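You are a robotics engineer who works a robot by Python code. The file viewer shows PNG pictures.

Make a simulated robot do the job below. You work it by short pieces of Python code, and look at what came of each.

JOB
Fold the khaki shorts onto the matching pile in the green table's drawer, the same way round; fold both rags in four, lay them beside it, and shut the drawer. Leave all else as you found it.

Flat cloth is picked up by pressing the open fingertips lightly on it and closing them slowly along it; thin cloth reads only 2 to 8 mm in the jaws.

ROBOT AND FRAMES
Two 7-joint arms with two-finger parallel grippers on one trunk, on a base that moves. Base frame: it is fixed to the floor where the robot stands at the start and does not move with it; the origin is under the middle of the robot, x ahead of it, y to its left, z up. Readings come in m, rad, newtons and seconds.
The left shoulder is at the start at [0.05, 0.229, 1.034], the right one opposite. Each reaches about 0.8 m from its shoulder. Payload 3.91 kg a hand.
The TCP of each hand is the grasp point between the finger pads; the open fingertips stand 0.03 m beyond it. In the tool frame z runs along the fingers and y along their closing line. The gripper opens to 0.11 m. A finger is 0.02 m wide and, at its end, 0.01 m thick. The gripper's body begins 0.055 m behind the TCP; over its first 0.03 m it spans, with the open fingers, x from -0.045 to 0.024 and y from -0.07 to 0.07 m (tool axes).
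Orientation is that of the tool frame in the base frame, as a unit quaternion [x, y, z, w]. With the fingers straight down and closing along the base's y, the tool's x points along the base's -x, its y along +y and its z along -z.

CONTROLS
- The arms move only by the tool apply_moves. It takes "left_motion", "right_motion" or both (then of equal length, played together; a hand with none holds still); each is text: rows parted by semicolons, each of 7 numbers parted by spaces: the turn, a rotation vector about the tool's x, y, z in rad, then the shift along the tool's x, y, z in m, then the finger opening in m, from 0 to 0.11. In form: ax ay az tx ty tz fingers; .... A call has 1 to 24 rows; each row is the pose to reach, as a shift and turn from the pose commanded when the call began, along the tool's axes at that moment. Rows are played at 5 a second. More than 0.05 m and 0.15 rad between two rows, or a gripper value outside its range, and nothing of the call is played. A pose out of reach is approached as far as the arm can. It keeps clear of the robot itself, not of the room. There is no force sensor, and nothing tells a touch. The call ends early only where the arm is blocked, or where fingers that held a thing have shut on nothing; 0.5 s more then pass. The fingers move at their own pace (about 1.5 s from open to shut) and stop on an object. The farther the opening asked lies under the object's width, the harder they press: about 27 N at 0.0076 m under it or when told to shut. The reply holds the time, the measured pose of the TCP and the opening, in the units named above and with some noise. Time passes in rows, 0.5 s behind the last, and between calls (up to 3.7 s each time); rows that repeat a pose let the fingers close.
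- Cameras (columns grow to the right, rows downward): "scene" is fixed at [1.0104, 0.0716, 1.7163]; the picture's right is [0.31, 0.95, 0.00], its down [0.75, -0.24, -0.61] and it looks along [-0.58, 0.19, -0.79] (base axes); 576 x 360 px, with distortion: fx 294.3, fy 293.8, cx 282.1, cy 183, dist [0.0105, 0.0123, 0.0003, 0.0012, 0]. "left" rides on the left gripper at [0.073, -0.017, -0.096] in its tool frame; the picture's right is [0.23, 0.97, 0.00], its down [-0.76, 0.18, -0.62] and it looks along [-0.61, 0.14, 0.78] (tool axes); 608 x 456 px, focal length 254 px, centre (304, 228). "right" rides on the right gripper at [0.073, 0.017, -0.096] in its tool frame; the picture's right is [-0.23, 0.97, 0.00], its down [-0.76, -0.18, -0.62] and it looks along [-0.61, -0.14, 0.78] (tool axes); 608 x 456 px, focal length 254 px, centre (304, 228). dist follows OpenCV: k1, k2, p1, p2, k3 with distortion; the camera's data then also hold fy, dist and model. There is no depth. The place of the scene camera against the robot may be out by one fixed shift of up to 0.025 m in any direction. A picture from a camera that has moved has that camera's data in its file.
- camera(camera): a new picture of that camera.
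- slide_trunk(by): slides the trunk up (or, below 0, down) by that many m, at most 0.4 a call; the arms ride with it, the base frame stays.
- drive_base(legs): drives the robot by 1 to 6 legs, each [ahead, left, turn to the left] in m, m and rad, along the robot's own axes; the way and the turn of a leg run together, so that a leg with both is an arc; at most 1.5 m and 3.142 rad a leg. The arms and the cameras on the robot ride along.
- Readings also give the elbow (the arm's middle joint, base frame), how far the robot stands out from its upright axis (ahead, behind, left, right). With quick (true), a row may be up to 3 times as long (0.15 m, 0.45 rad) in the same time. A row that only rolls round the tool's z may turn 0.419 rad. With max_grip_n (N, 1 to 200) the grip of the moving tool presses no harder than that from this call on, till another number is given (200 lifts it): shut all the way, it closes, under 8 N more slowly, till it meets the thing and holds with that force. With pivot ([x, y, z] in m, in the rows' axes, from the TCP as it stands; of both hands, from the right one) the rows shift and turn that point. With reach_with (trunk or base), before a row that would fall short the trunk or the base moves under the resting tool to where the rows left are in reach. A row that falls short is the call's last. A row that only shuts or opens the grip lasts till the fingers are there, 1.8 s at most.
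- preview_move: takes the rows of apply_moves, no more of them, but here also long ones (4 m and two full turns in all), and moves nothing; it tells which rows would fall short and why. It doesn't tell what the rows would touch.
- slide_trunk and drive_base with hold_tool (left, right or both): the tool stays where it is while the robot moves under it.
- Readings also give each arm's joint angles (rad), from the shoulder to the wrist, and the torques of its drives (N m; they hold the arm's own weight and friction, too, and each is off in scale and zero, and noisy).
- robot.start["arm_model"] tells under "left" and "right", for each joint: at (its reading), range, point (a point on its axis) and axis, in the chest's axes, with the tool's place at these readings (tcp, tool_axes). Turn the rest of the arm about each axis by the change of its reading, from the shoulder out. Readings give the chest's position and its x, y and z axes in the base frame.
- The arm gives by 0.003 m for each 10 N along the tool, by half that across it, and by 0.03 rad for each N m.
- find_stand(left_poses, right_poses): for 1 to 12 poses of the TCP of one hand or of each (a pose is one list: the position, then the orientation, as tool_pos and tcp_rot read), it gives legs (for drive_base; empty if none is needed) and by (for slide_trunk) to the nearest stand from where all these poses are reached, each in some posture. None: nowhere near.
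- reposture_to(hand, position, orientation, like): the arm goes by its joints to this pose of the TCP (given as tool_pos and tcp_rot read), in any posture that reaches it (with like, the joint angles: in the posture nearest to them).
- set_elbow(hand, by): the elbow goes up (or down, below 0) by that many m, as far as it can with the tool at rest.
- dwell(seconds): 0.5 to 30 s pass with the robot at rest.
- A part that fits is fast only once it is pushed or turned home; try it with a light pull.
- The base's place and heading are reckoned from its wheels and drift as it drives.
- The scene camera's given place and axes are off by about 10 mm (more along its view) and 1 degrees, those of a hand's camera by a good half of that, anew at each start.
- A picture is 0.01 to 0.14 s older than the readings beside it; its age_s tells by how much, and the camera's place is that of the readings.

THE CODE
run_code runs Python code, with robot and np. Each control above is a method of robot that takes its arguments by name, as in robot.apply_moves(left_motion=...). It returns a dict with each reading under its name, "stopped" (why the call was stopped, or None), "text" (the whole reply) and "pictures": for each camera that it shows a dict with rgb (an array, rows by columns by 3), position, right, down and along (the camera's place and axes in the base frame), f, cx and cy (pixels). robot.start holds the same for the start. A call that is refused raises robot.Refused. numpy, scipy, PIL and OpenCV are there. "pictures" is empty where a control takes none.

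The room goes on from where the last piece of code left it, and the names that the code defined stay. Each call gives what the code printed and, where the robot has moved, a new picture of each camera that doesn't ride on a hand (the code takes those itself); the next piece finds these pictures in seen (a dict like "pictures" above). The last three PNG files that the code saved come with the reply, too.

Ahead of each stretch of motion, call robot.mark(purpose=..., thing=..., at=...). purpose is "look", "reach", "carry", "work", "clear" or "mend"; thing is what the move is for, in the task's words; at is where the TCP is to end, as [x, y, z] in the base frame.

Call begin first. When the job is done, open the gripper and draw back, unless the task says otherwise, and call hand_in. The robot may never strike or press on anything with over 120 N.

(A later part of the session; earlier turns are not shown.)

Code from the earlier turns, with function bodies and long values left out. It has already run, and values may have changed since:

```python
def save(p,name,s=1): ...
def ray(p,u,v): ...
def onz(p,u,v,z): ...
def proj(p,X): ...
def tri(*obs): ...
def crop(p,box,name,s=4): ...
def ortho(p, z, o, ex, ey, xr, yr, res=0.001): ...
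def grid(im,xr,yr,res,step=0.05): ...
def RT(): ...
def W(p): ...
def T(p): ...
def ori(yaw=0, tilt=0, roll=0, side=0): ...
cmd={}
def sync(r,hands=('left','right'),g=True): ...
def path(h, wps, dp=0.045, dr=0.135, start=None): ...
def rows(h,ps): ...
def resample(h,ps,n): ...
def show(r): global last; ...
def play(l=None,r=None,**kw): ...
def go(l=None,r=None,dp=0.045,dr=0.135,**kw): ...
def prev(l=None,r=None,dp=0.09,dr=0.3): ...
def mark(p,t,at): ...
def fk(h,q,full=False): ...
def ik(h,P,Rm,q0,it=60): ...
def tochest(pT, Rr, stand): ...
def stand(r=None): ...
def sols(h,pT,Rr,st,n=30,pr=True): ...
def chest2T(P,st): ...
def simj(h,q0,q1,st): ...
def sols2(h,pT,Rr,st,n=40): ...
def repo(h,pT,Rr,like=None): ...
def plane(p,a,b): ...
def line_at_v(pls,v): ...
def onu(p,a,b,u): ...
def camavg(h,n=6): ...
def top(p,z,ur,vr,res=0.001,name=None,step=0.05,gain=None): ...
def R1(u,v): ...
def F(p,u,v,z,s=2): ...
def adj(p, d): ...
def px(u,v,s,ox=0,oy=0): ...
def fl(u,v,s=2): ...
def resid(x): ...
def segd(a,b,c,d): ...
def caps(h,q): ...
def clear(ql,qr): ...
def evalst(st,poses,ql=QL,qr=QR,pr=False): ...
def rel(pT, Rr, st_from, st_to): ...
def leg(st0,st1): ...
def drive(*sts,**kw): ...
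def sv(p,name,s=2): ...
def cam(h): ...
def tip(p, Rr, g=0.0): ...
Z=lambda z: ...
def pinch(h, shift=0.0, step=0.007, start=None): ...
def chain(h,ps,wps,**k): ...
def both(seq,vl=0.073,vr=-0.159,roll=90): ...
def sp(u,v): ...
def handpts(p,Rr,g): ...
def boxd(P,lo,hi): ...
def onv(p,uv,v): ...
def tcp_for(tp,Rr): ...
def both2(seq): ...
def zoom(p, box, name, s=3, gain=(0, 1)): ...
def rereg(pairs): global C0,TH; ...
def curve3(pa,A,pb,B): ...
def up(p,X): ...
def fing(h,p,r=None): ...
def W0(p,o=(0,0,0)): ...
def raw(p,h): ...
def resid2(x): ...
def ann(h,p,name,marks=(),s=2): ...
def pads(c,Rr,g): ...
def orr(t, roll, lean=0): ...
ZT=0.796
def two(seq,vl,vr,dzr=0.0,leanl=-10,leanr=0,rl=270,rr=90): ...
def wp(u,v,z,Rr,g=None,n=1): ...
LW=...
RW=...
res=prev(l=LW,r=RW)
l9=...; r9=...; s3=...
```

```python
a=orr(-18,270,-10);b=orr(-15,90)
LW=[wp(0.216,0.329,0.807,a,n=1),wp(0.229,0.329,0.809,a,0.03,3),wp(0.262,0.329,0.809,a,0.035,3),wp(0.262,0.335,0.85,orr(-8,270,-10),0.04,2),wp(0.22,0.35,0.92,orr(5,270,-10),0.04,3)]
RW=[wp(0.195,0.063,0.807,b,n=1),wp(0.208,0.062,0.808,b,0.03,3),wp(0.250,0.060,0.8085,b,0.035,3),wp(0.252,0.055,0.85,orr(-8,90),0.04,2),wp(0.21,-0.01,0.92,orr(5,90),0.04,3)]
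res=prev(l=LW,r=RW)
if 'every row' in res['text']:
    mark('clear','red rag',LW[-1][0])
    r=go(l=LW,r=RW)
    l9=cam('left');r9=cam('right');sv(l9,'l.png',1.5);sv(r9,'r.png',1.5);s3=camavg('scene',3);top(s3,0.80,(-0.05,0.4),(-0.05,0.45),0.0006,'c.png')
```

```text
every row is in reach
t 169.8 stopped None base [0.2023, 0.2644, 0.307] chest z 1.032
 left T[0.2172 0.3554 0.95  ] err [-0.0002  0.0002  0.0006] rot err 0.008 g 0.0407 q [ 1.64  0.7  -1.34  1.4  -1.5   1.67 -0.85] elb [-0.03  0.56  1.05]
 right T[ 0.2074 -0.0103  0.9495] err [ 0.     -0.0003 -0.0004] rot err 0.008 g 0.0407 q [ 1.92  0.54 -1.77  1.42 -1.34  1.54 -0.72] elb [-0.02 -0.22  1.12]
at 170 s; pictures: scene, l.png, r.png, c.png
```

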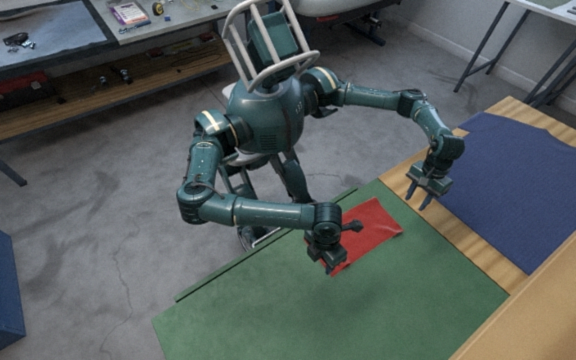

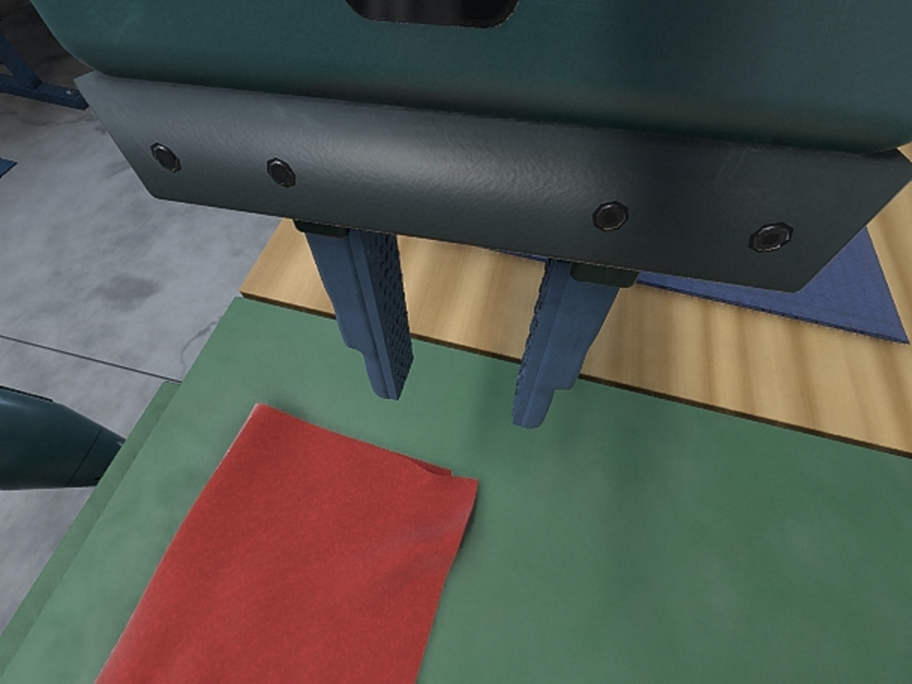

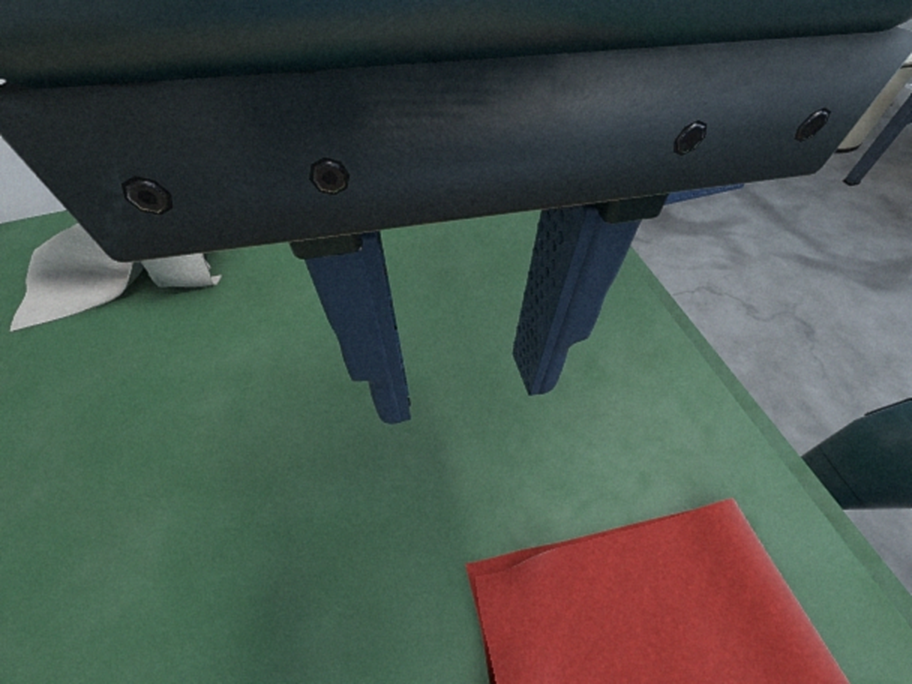

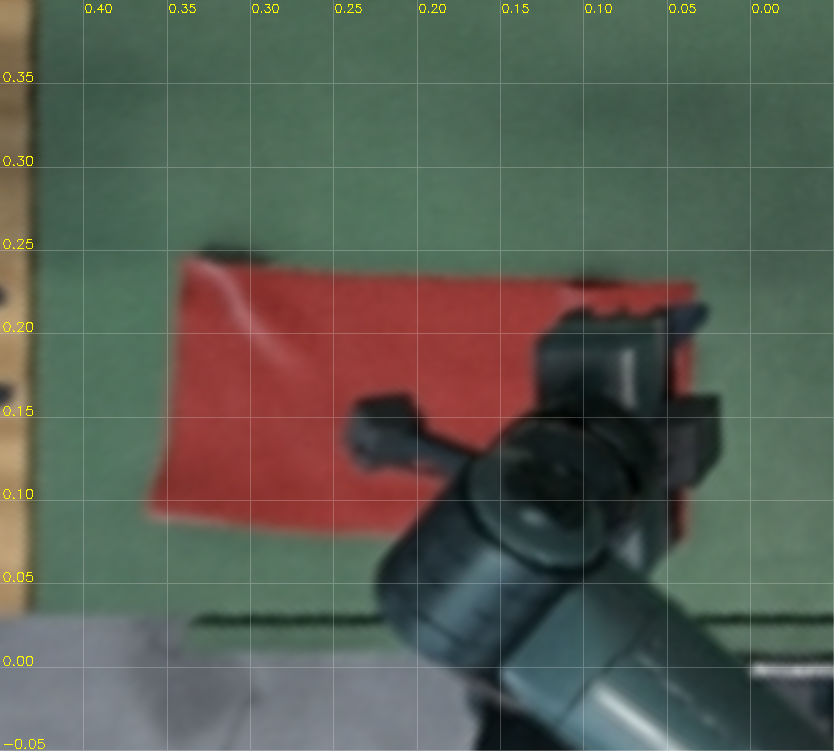

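```python
print('right end',F(r9,467,564,0.798,1.5),F(r9,733,501,0.802,1.5),F(r9,600,535,0.80,1.5),'left end',F(l9,259,403,0.802,1.5),F(l9,478,480,0.799,1.5),F(l9,451,470,0.797,1.5))
Rp=ori(0,12,180)
g2=np.array([0.153,0.036+0.004+0.015,0])
LW=[((0.17,0.17,0.93),ori(0,10,220),0.03,6),(tip(g2+Z(0.825),Rp),Rp,0.03,7)]
RW=[((0.12,-0.22,0.98),ori(0,15,45),0.06,13)]
res=prev(l=LW,r=RW)
if 'every row' in res['text']:
    mark('reach','red rag',tip(g2+Z(0.797),Rp))
    r=go(l=LW,r=RW)
    l9=cam('left');ann('left',l9,'l.png',pads(g2+Z(0.80),Rp,0.03));s3=camavg('scene',3);top(s3,0.80,(-0.05,0.4),(-0.05,0.45),0.0006,'c.png')
```

```text
right end [0.2274 0.0319 0.798 ] [0.0731 0.0369 0.802 ] [0.1516 0.0355 0.8   ] left end [0.0882 0.3538 0.802 ] [0.2433 0.3404 0.799 ] [0.2249 0.3427 0.797 ]
every row is in reach
t 173.1 stopped None base [0.2023, 0.2644, 0.307] chest z 1.033
 left T[0.1565 0.056  0.8558] err [-0.      0.001  -0.0006] rot err 0.005 g 0.0318 q [ 1.57 -0.04 -1.54  1.29 -1.78  1.55  1.34] elb [0.03 0.34 1.03]
 right T[ 0.12   -0.2197  0.9802] err [-0.      0.0003  0.0002] rot err 0.004 g 0.0588 q [ 2.05  1.25 -1.72  1.84 -1.49  1.6  -1.78] elb [-0.18 -0.37  1.08]
at 173 s; pictures: scene, l.png, c.png
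```

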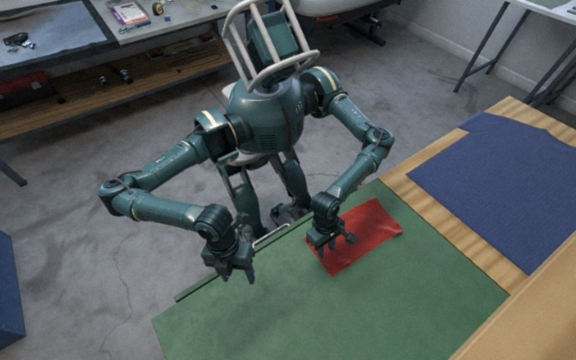

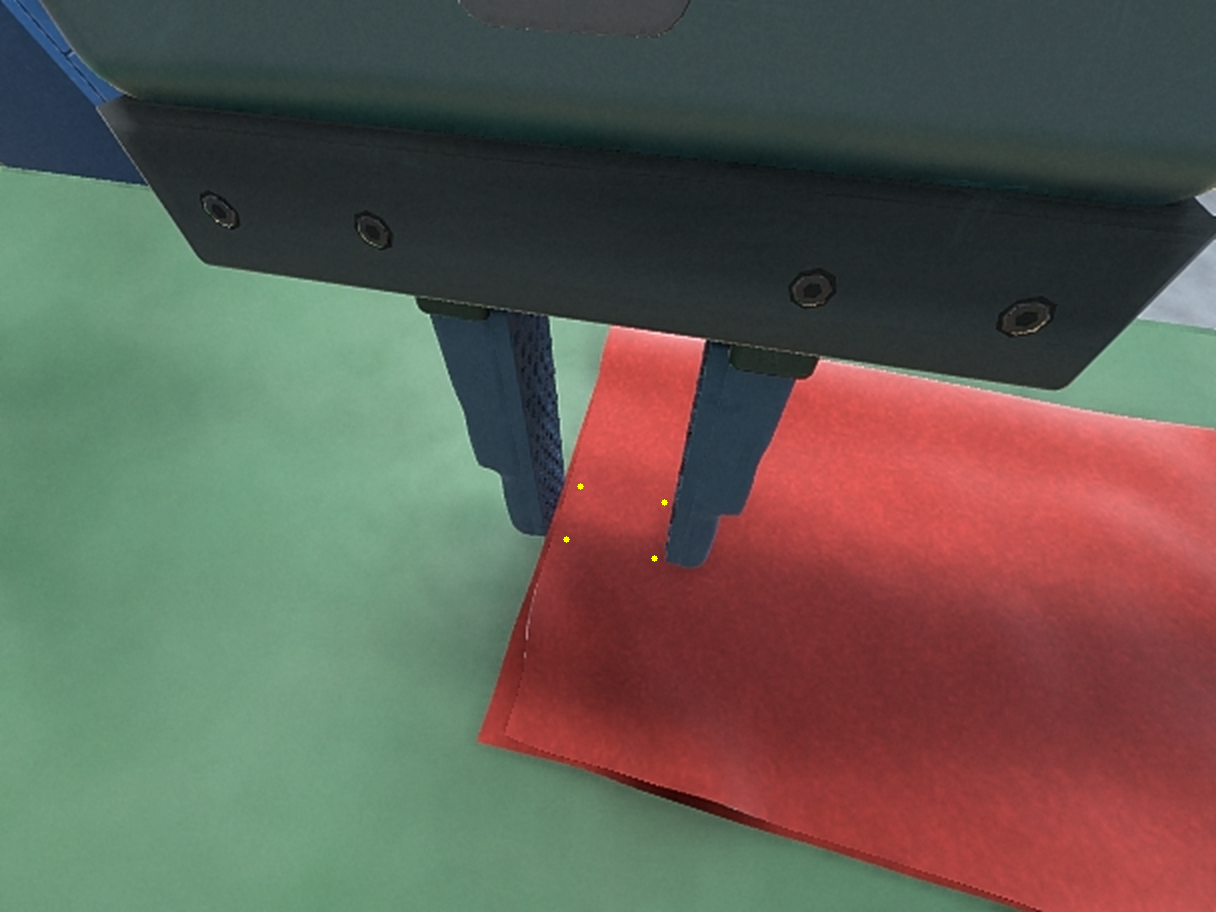

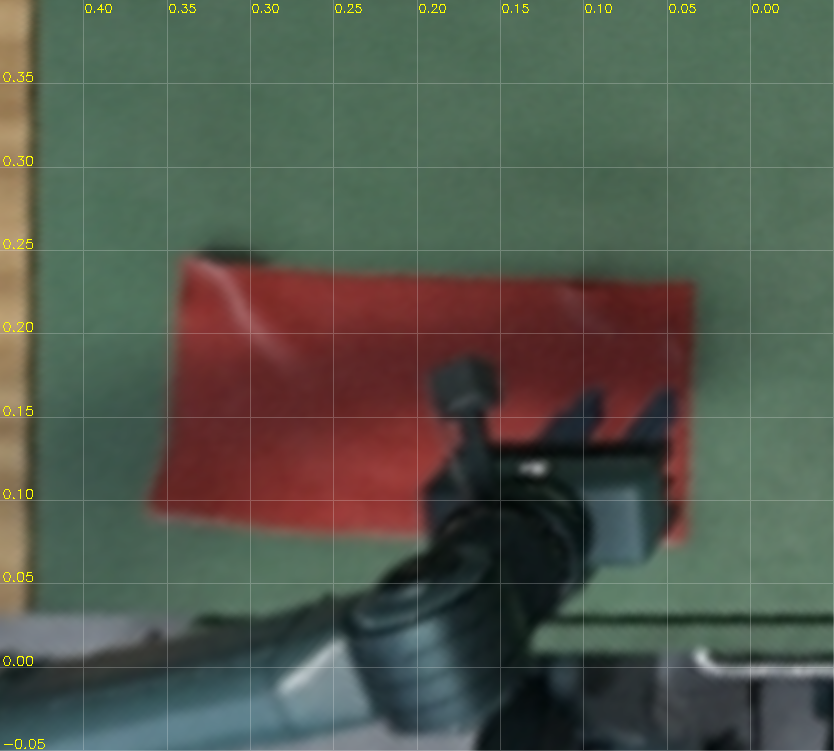

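```python
Rp=ori(0,0,180);g2=np.array([0.152,0.0565,0])
a=path('left',[(tip(g2+Z(0.806),Rp),Rp,0.03,2),(tip(g2+Z(0.7958),Rp),Rp,0.03,2)])
r=play(l=a)
if T(r['left_tool_pos'])[2]-T(cmd['left'][0])[2]>0.0012:
    mark('work','red rag',(0.155,0.09,0.88))
    a=pinch('left',-1,0.006)
    a=chain('left',a,[wp(0.153,0.075,0.82,Rp,0.0,2),wp(0.154,0.092,0.85,Rp,0.0,2)])
    r=play(l=a)
l9=cam('left');sv(l9,'l.png',1.5);s3=camavg('scene',3);crop(s3,(270,170,450,300),'c.png',6)
```

```text
t 174.4 stopped None base [0.2023, 0.2644, 0.307] chest z 1.033
 left T[0.1518 0.0569 0.829 ] err [-0.0002  0.0004  0.0032] rot err 0.007 g 0.0292 q [ 1.5  -0.08 -1.52  1.12 -1.66  1.59  1.21] elb [0.03 0.33 1.01]
 right T[ 0.1194 -0.2197  0.9802] err [-0.0006  0.0003  0.0002] rot err 0.003 g 0.0588 q [ 2.05  1.25 -1.72  1.84 -1.49  1.6  -1.77] elb [-0.18 -0.37  1.08]
t 176.6 stopped None base [0.2023, 0.2644, 0.307] chest z 1.033
 left T[0.154  0.0935 0.8796] err [ 0.      0.0015 -0.0004] rot err 0.005 g 0.0070 q [ 1.58  0.03 -1.46  1.23 -1.6   1.68  1.21] elb [0.03 0.36 1.04]
 right T[ 0.12   -0.2198  0.9801] err [-0.      0.0002  0.0001] rot err 0.003 g 0.0588 q [ 2.05  1.25 -1.72  1.84 -1.49  1.61 -1.77] elb [-0.18 -0.37  1.08]
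at 177 s; pictures: scene, l.png, c.png
```

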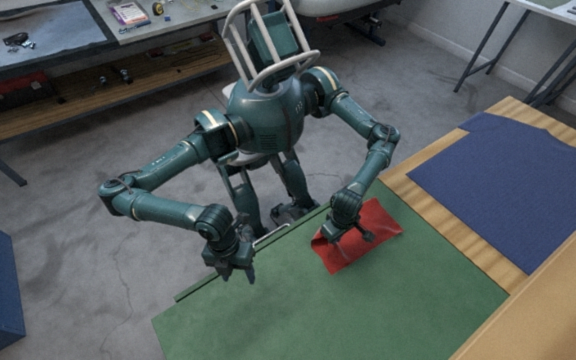

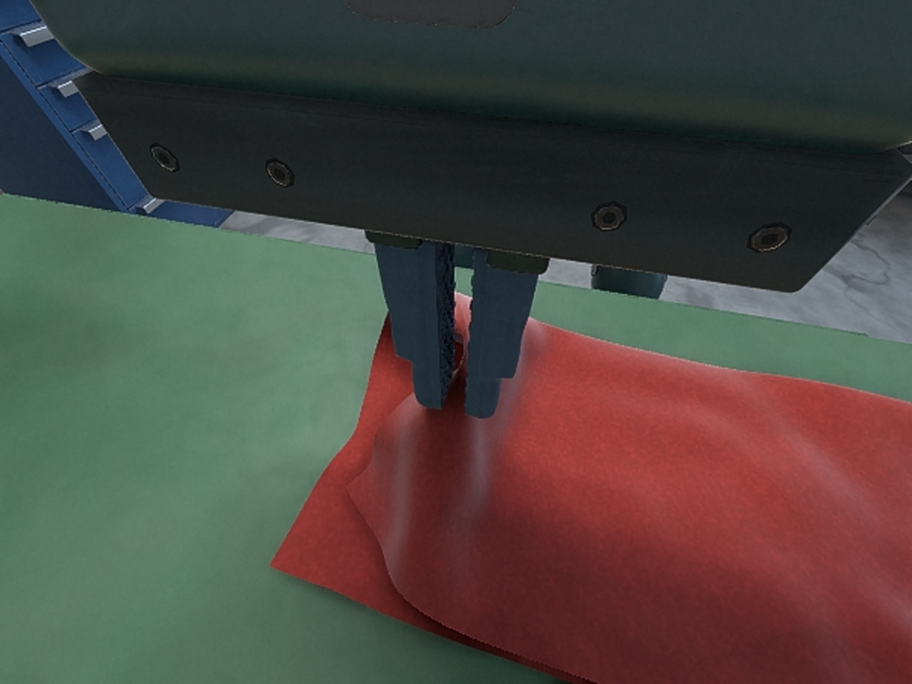

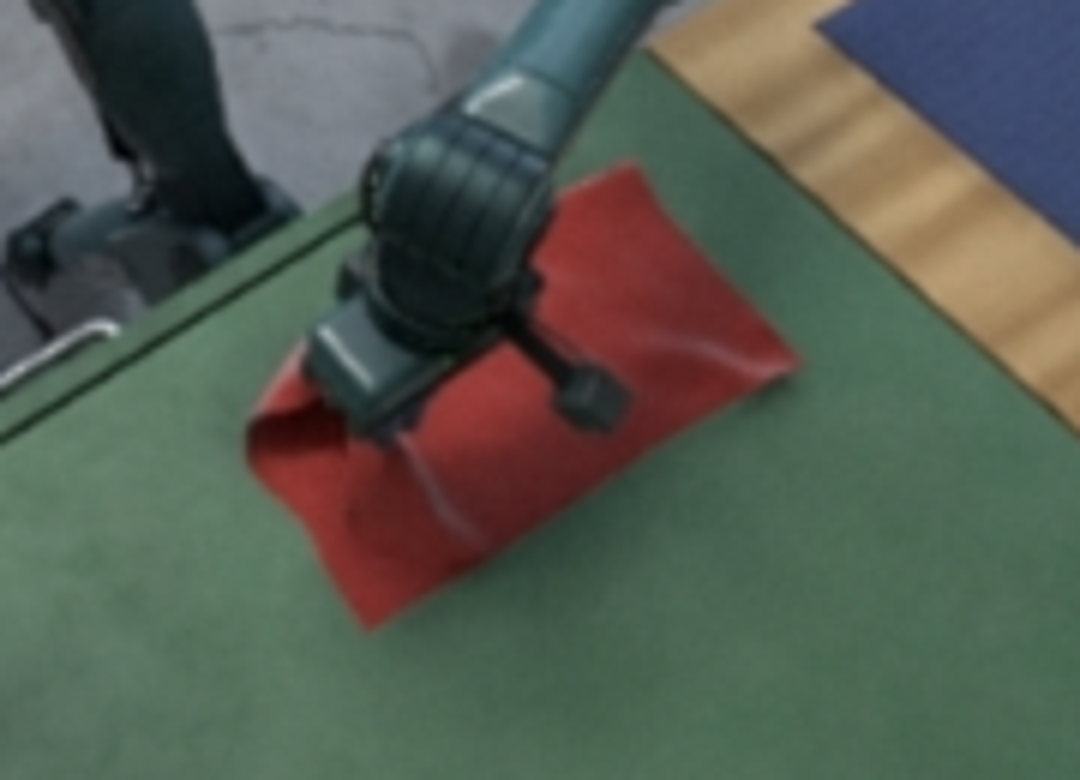

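```python
mark('mend','red rag',(0.152,0.065,0.83))
a=path('left',[wp(0.152,0.085,0.815,Rp,0.0,2),wp(0.152,0.083,0.803,Rp,0.0,1),wp(0.152,0.0635,0.805,Rp,0.046,4),wp(0.152,0.0615,0.811,Rp,0.046,1)])
r=play(l=a)
l9=cam('left');ann('left',l9,'l.png',pads(np.array([0.152,0.0615,0.798]),Rp,0.049));s3=camavg('scene',3);crop(s3,(270,170,450,300),'c.png',6)
```

```text
t 178.7 stopped None base [0.2023, 0.2644, 0.307] chest z 1.033
 left T[0.1519 0.0628 0.8401] err [-0.0001  0.0013 -0.0009] rot err 0.005 g 0.0462 q [ 1.52 -0.07 -1.51  1.14 -1.64  1.61  1.2 ] elb [0.03 0.34 1.02]
 right T[ 0.1198 -0.2198  0.98  ] err [-0.0002  0.0002  0.    ] rot err 0.003 g 0.0588 q [ 2.05  1.25 -1.72  1.84 -1.49  1.61 -1.77] elb [-0.18 -0.37  1.08]
at 179 s; pictures: scene, l.png, c.png
```

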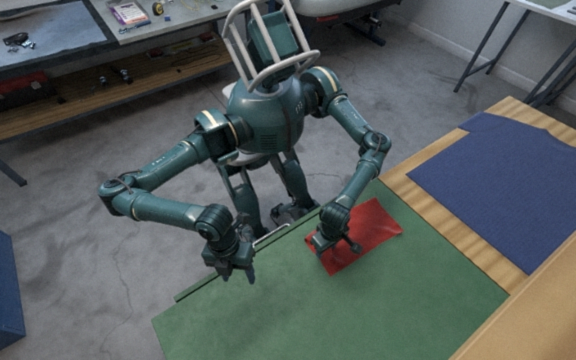

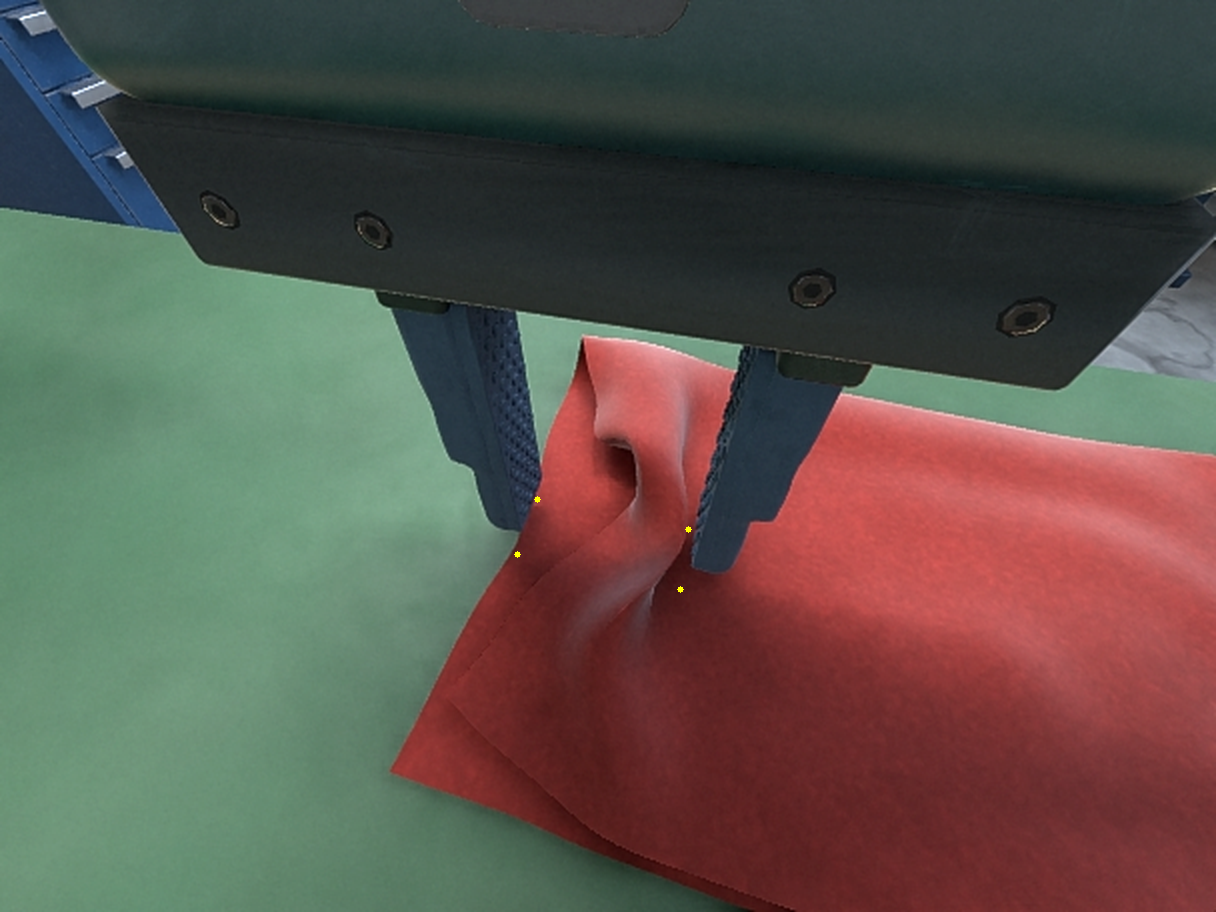

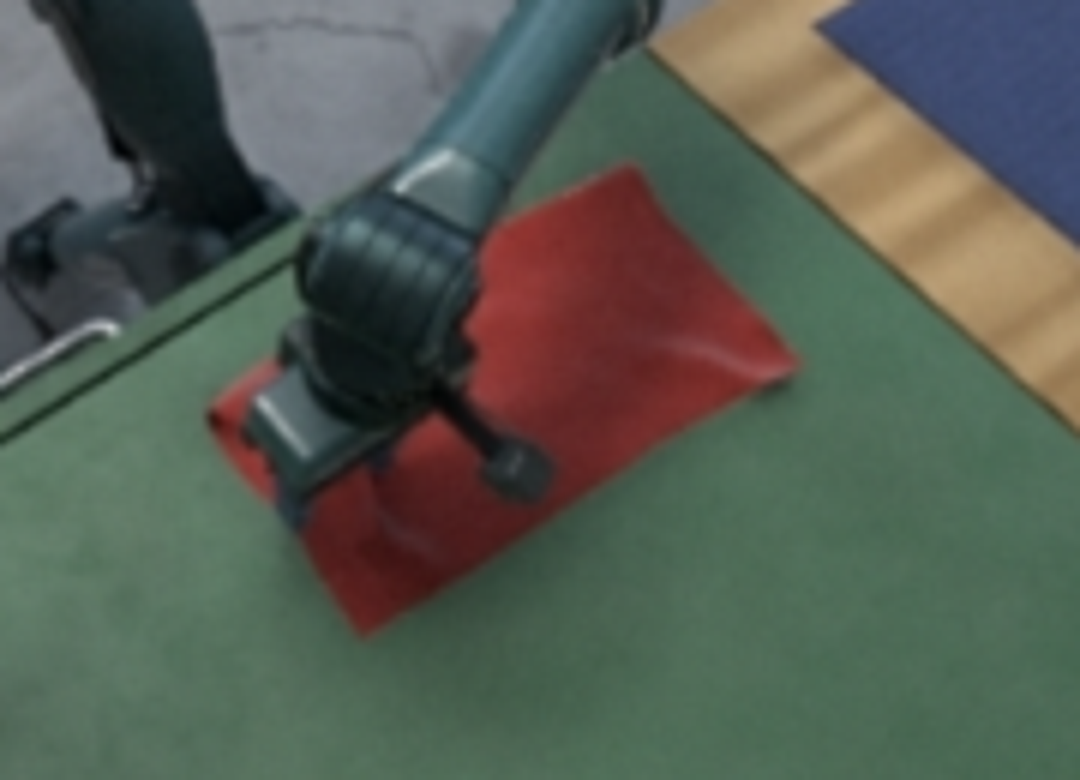

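```python
mark('mend','red rag',(0.20,0.03,0.83))
# the inner finger's tip centre is 0.023+0.005 left of the TCP
o=0.028
a=path('left',[wp(0.140,0.098-o,0.809,Rp,None,1),wp(0.138,0.095-o,0.7995,Rp,None,1),wp(0.138,0.050-o,0.7995,Rp,None,5),wp(0.145,0.055-o,0.822,Rp,None,1),wp(0.178,0.095-o,0.82,Rp,None,2),wp(0.18,0.092-o,0.7995,Rp,None,2),wp(0.212,0.052-o,0.7995,Rp,None,5),wp(0.21,0.055-o,0.82,Rp,None,1),wp(0.16,0.06,0.835,Rp,0.04,2)])
r=play(l=a)
l9=cam('left');ann('left',l9,'l.png');top(l9,0.799,(0.05,0.26),(0.0,0.2),0.00025,'a.png',0.02)
```

```text
t 183.5 stopped None base [0.2023, 0.2644, 0.307] chest z 1.033
 left T[0.1597 0.0608 0.8646] err [-0.0003  0.0008 -0.0004] rot err 0.005 g 0.0400 q [ 1.6  -0.09 -1.54  1.09 -1.56  1.61  1.17] elb [0.03 0.33 1.04]
 right T[ 0.1199 -0.2199  0.98  ] err [-0.0001  0.0001  0.    ] rot err 0.003 g 0.0588 q [ 2.04  1.25 -1.71  1.84 -1.49  1.61 -1.77] elb [-0.18 -0.37  1.08]
at 183 s; pictures: scene, l.png, a.png
```

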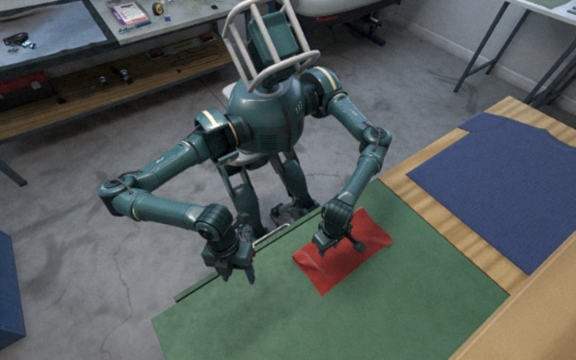

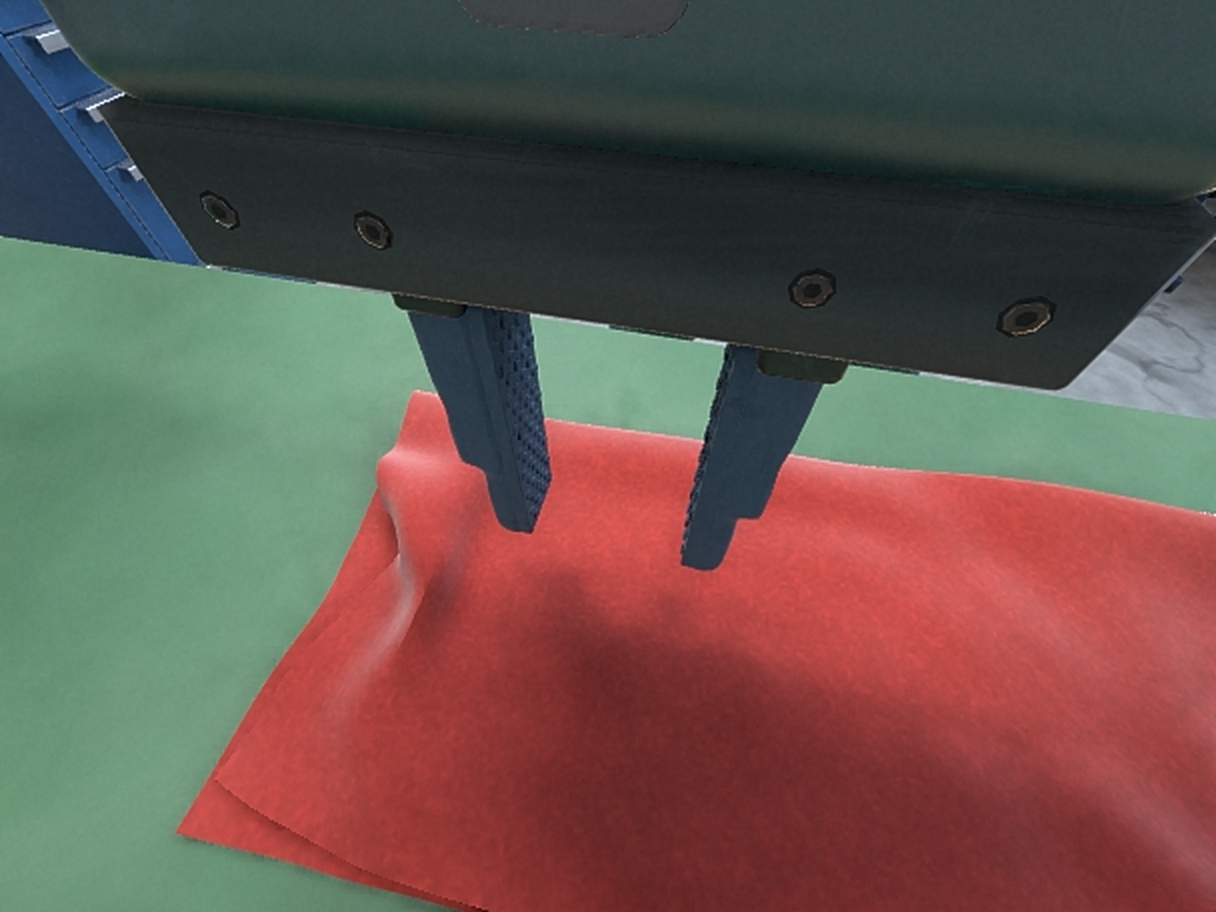

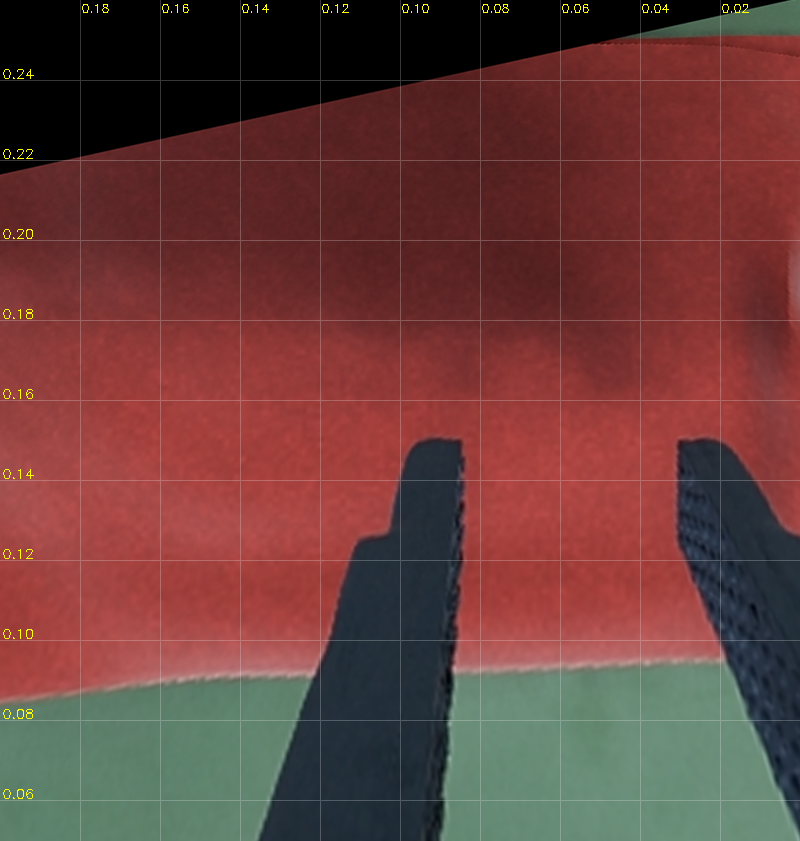

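```python
l9=camavg('left',4);top(l9,0.798,(0.07,0.27),(-0.07,0.1),0.0002,'a.png',0.01,gain=(10,1.3));s3=camavg('scene',3);top(s3,0.80,(0,0.35),(-0.1,0.35),0.0005,'c.png')
```

```text
at 183 s; pictures: a.png, c.png
```

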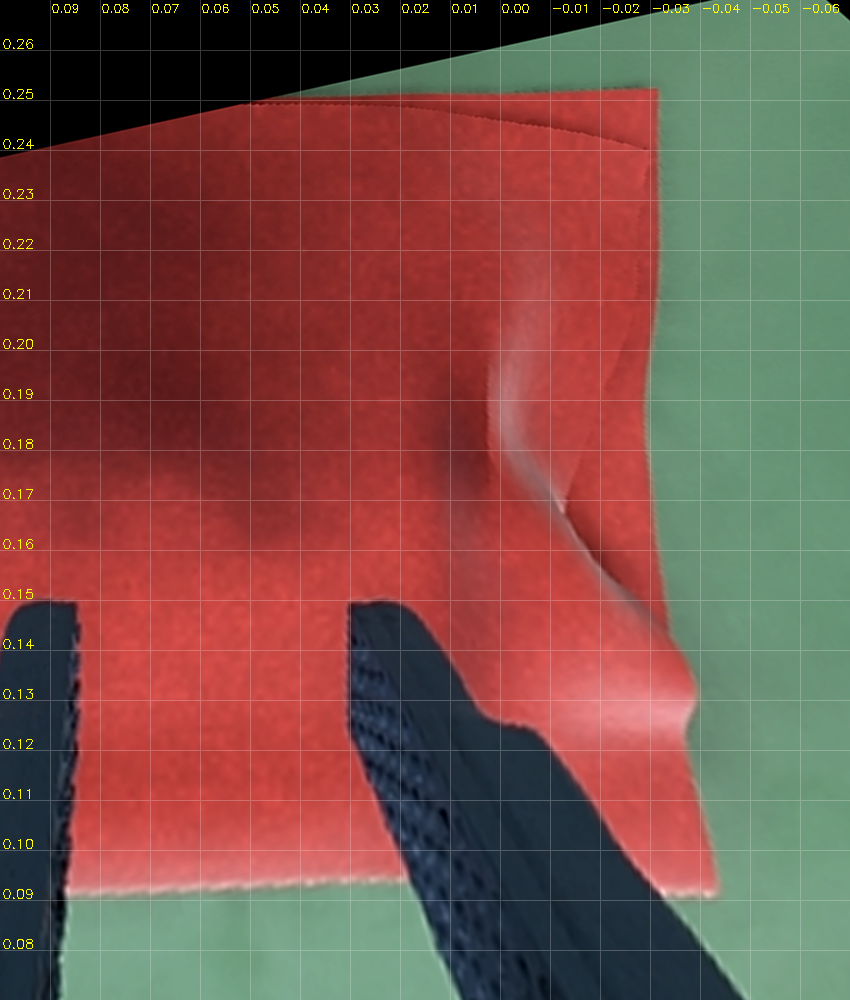

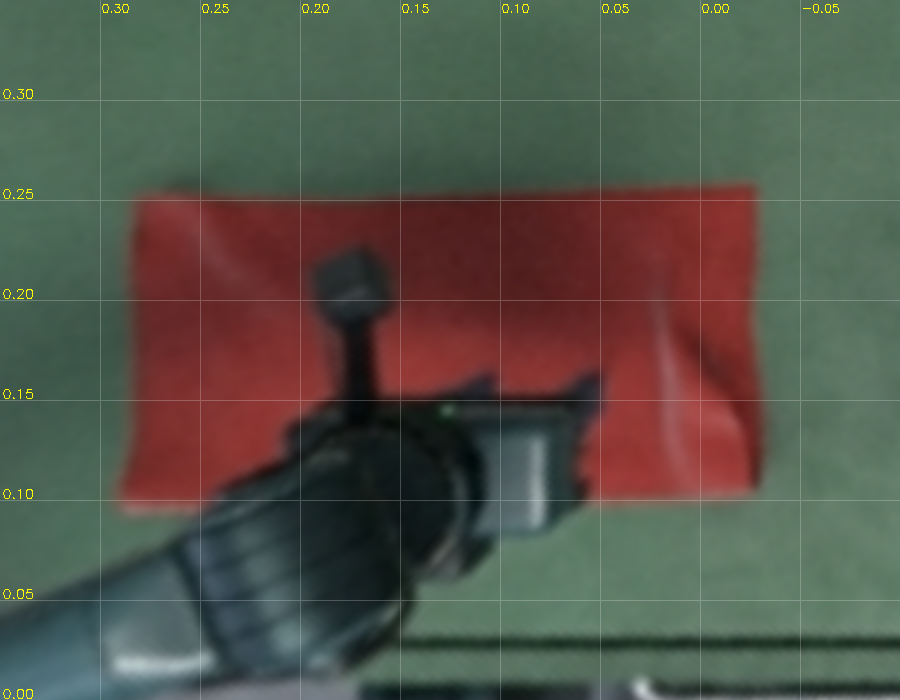

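```python
Rp=orr(0,180,1.0);g2=np.array([0.176,0.0005,0])
mark('reach','red rag',(0.176,0.0,0.825))
a=path('left',[wp(0.176,0.0005,0.825,Rp,0.039,3),wp(0.176,0.0005,0.803,Rp,0.039,2),wp(0.176,0.0005,0.7945,Rp,0.039,2)])
r=play(l=a)
l9=cam('left');sv(l9,'l.png',2)
```

```text
t 185.7 stopped None base [0.2023, 0.2644, 0.307] chest z 1.032
 left T[0.1758 0.0005 0.8287] err [-0.0002  0.0005  0.0042] rot err 0.005 g 0.0389 q [ 1.54 -0.4  -1.59  0.6  -1.59  1.56  1.  ] elb [-0.    0.24  1.03]
 right T[ 0.1192 -0.2195  0.9804] err [-0.0008  0.0005  0.0004] rot err 0.003 g 0.0588 q [ 2.04  1.25 -1.71  1.84 -1.49  1.61 -1.77] elb [-0.18 -0.37  1.08]
at 186 s; pictures: scene, l.png
```

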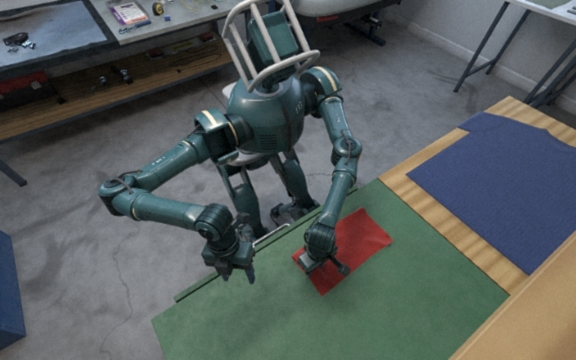

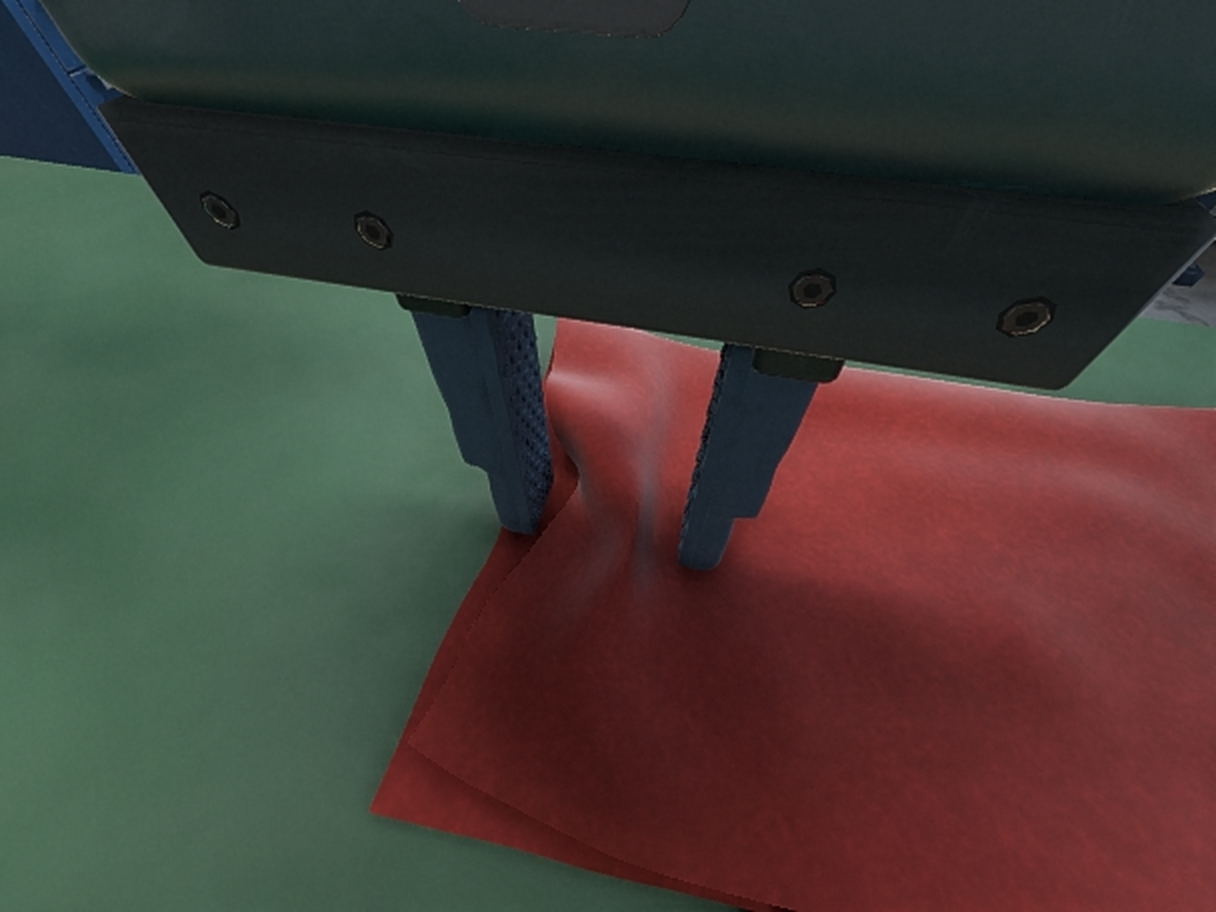

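```python
mark('work','red rag',(0.176,0.02,0.825))
PP=pinch('left',-1,0.0055)
r=play(l=PP[:3])
l9=cam('left');sv(l9,'l.png',2)
```

```text
t 186.6 stopped None base [0.2023, 0.2644, 0.307] chest z 1.032
 left T[0.1754 0.0064 0.8287] err [-0.0006 -0.0007  0.0041] rot err 0.007 g 0.0244 q [ 1.55 -0.36 -1.59  0.66 -1.59  1.56  1.02] elb [0.   0.25 1.02]
 right T[ 0.1194 -0.2197  0.9803] err [-0.0006  0.0003  0.0003] rot err 0.003 g 0.0588 q [ 2.04  1.25 -1.71  1.84 -1.49  1.61 -1.77] elb [-0.18 -0.37  1.08]
at 187 s; pictures: scene, l.png
```

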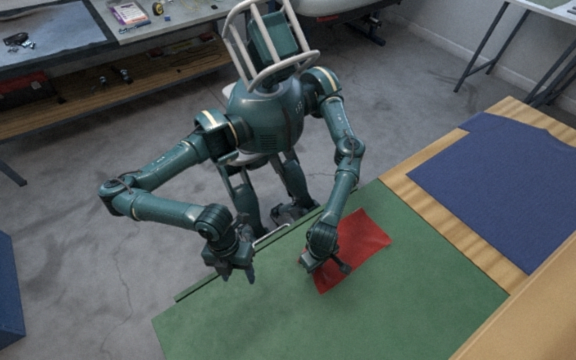

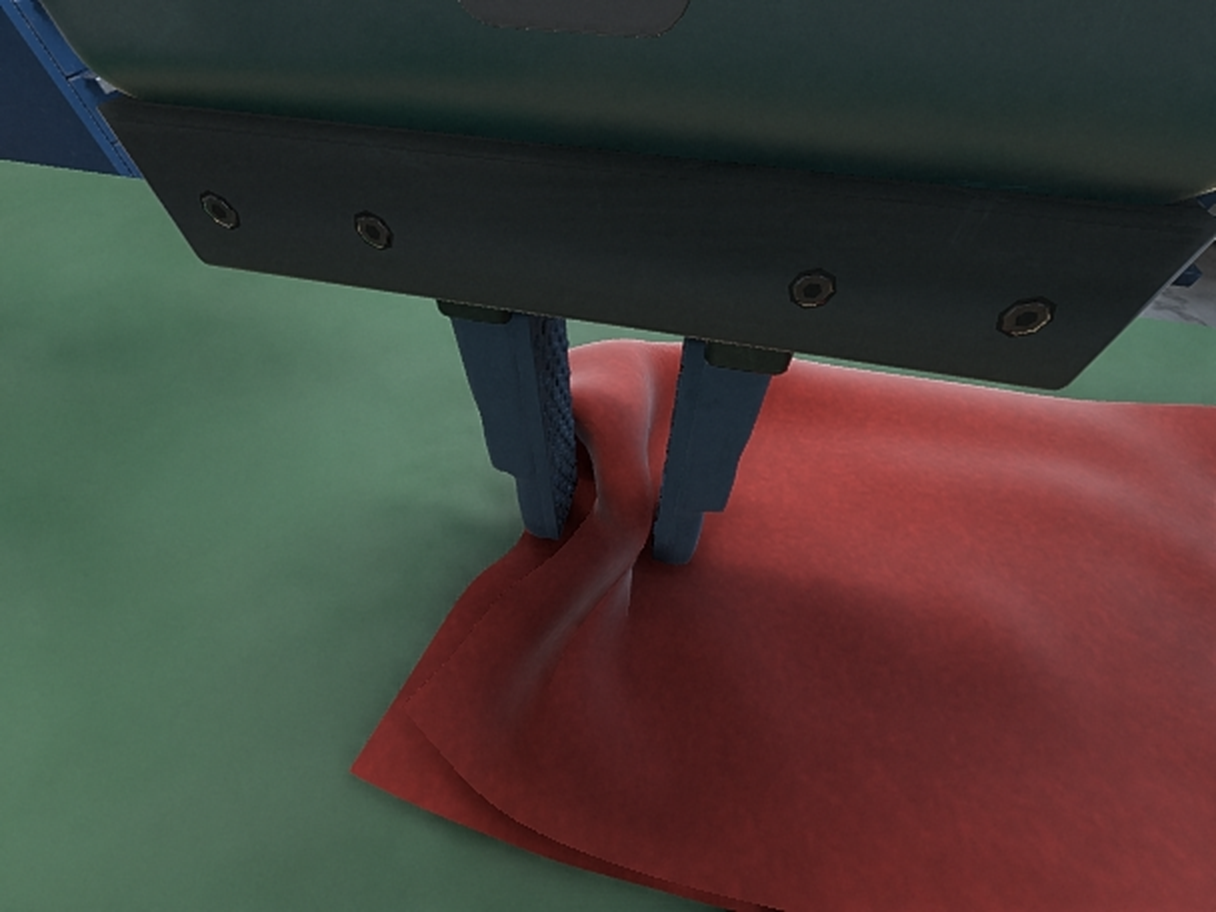

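```python
a=chain('left',PP[3:],[wp(0.176,0.02,0.82,Rp,0.0,2),wp(0.176,0.036,0.852,Rp,0.0,2)])
r=play(l=a)
l9=cam('left');sv(l9,'l.png',2);s3=camavg('scene',3);crop(s3,(260,190,420,310),'c.png',6)
```

```text
t 193.7 stopped None base [0.2023, 0.2644, 0.307] chest z 1.033
 left T[0.1761 0.0362 0.8818] err [ 0.0001  0.0008 -0.0002] rot err 0.004 g 0.0030 q [ 1.64 -0.23 -1.54  0.83 -1.54  1.65  1.07] elb [0.02 0.29 1.05]
 right T[ 0.1198 -0.2197  0.9801] err [-0.0002  0.0003  0.0001] rot err 0.003 g 0.0588 q [ 2.04  1.25 -1.71  1.84 -1.49  1.61 -1.77] elb [-0.18 -0.37  1.08]
at 194 s; pictures: scene, l.png, c.png
```

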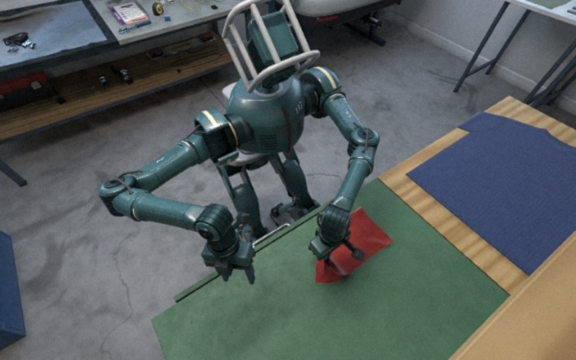

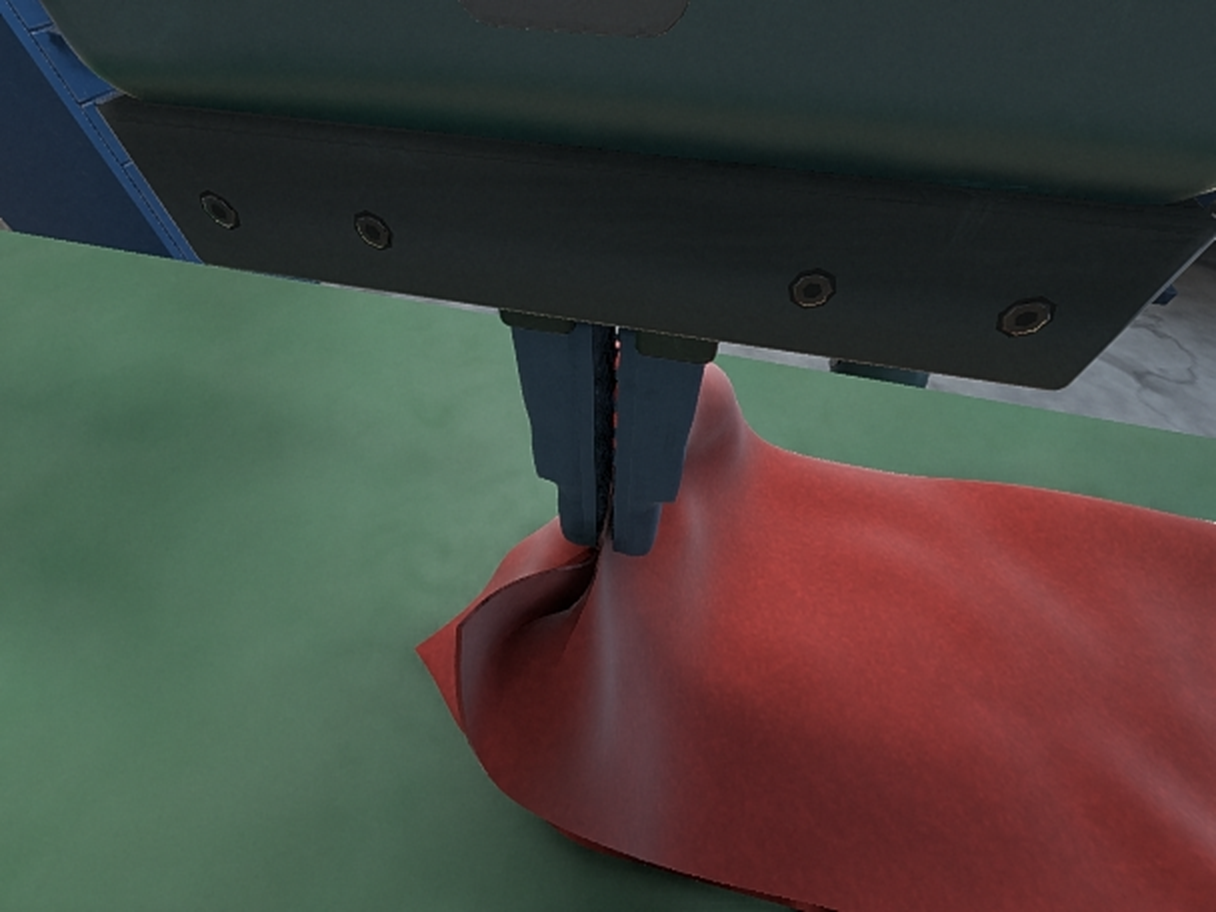

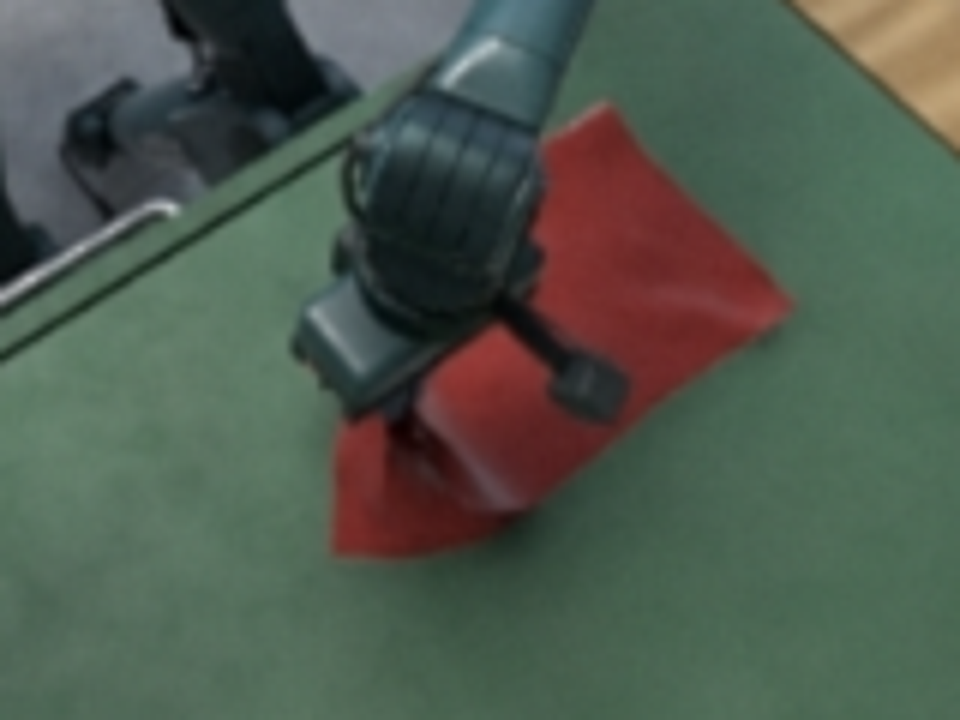

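```python
mark('work','red rag',(0.176,0.24,0.84))
r=go(l=[wp(0.176,0.07,0.885,orr(0,180,-4),None,2),wp(0.175,0.135,0.899,orr(0,180,-12),None,3)])
l9=cam('left');sv(l9,'l.png',2);s3=camavg('scene',3);crop(s3,(260,190,420,310),'c.png',6)
```

```text
t 195.5 stopped None base [0.2023, 0.2644, 0.307] chest z 1.033
 left T[0.1745 0.1418 0.9281] err [-0.0005  0.0006 -0.0002] rot err 0.005 g 0.0030 q [ 1.63  0.26 -1.4   1.35 -1.46  1.58  1.11] elb [0.02 0.44 1.06]
 right T[ 0.1197 -0.2199  0.98  ] err [-0.0003  0.0001  0.    ] rot err 0.003 g 0.0588 q [ 2.04  1.25 -1.71  1.84 -1.49  1.61 -1.77] elb [-0.18 -0.37  1.08]
at 196 s; pictures: scene, l.png, c.png
```

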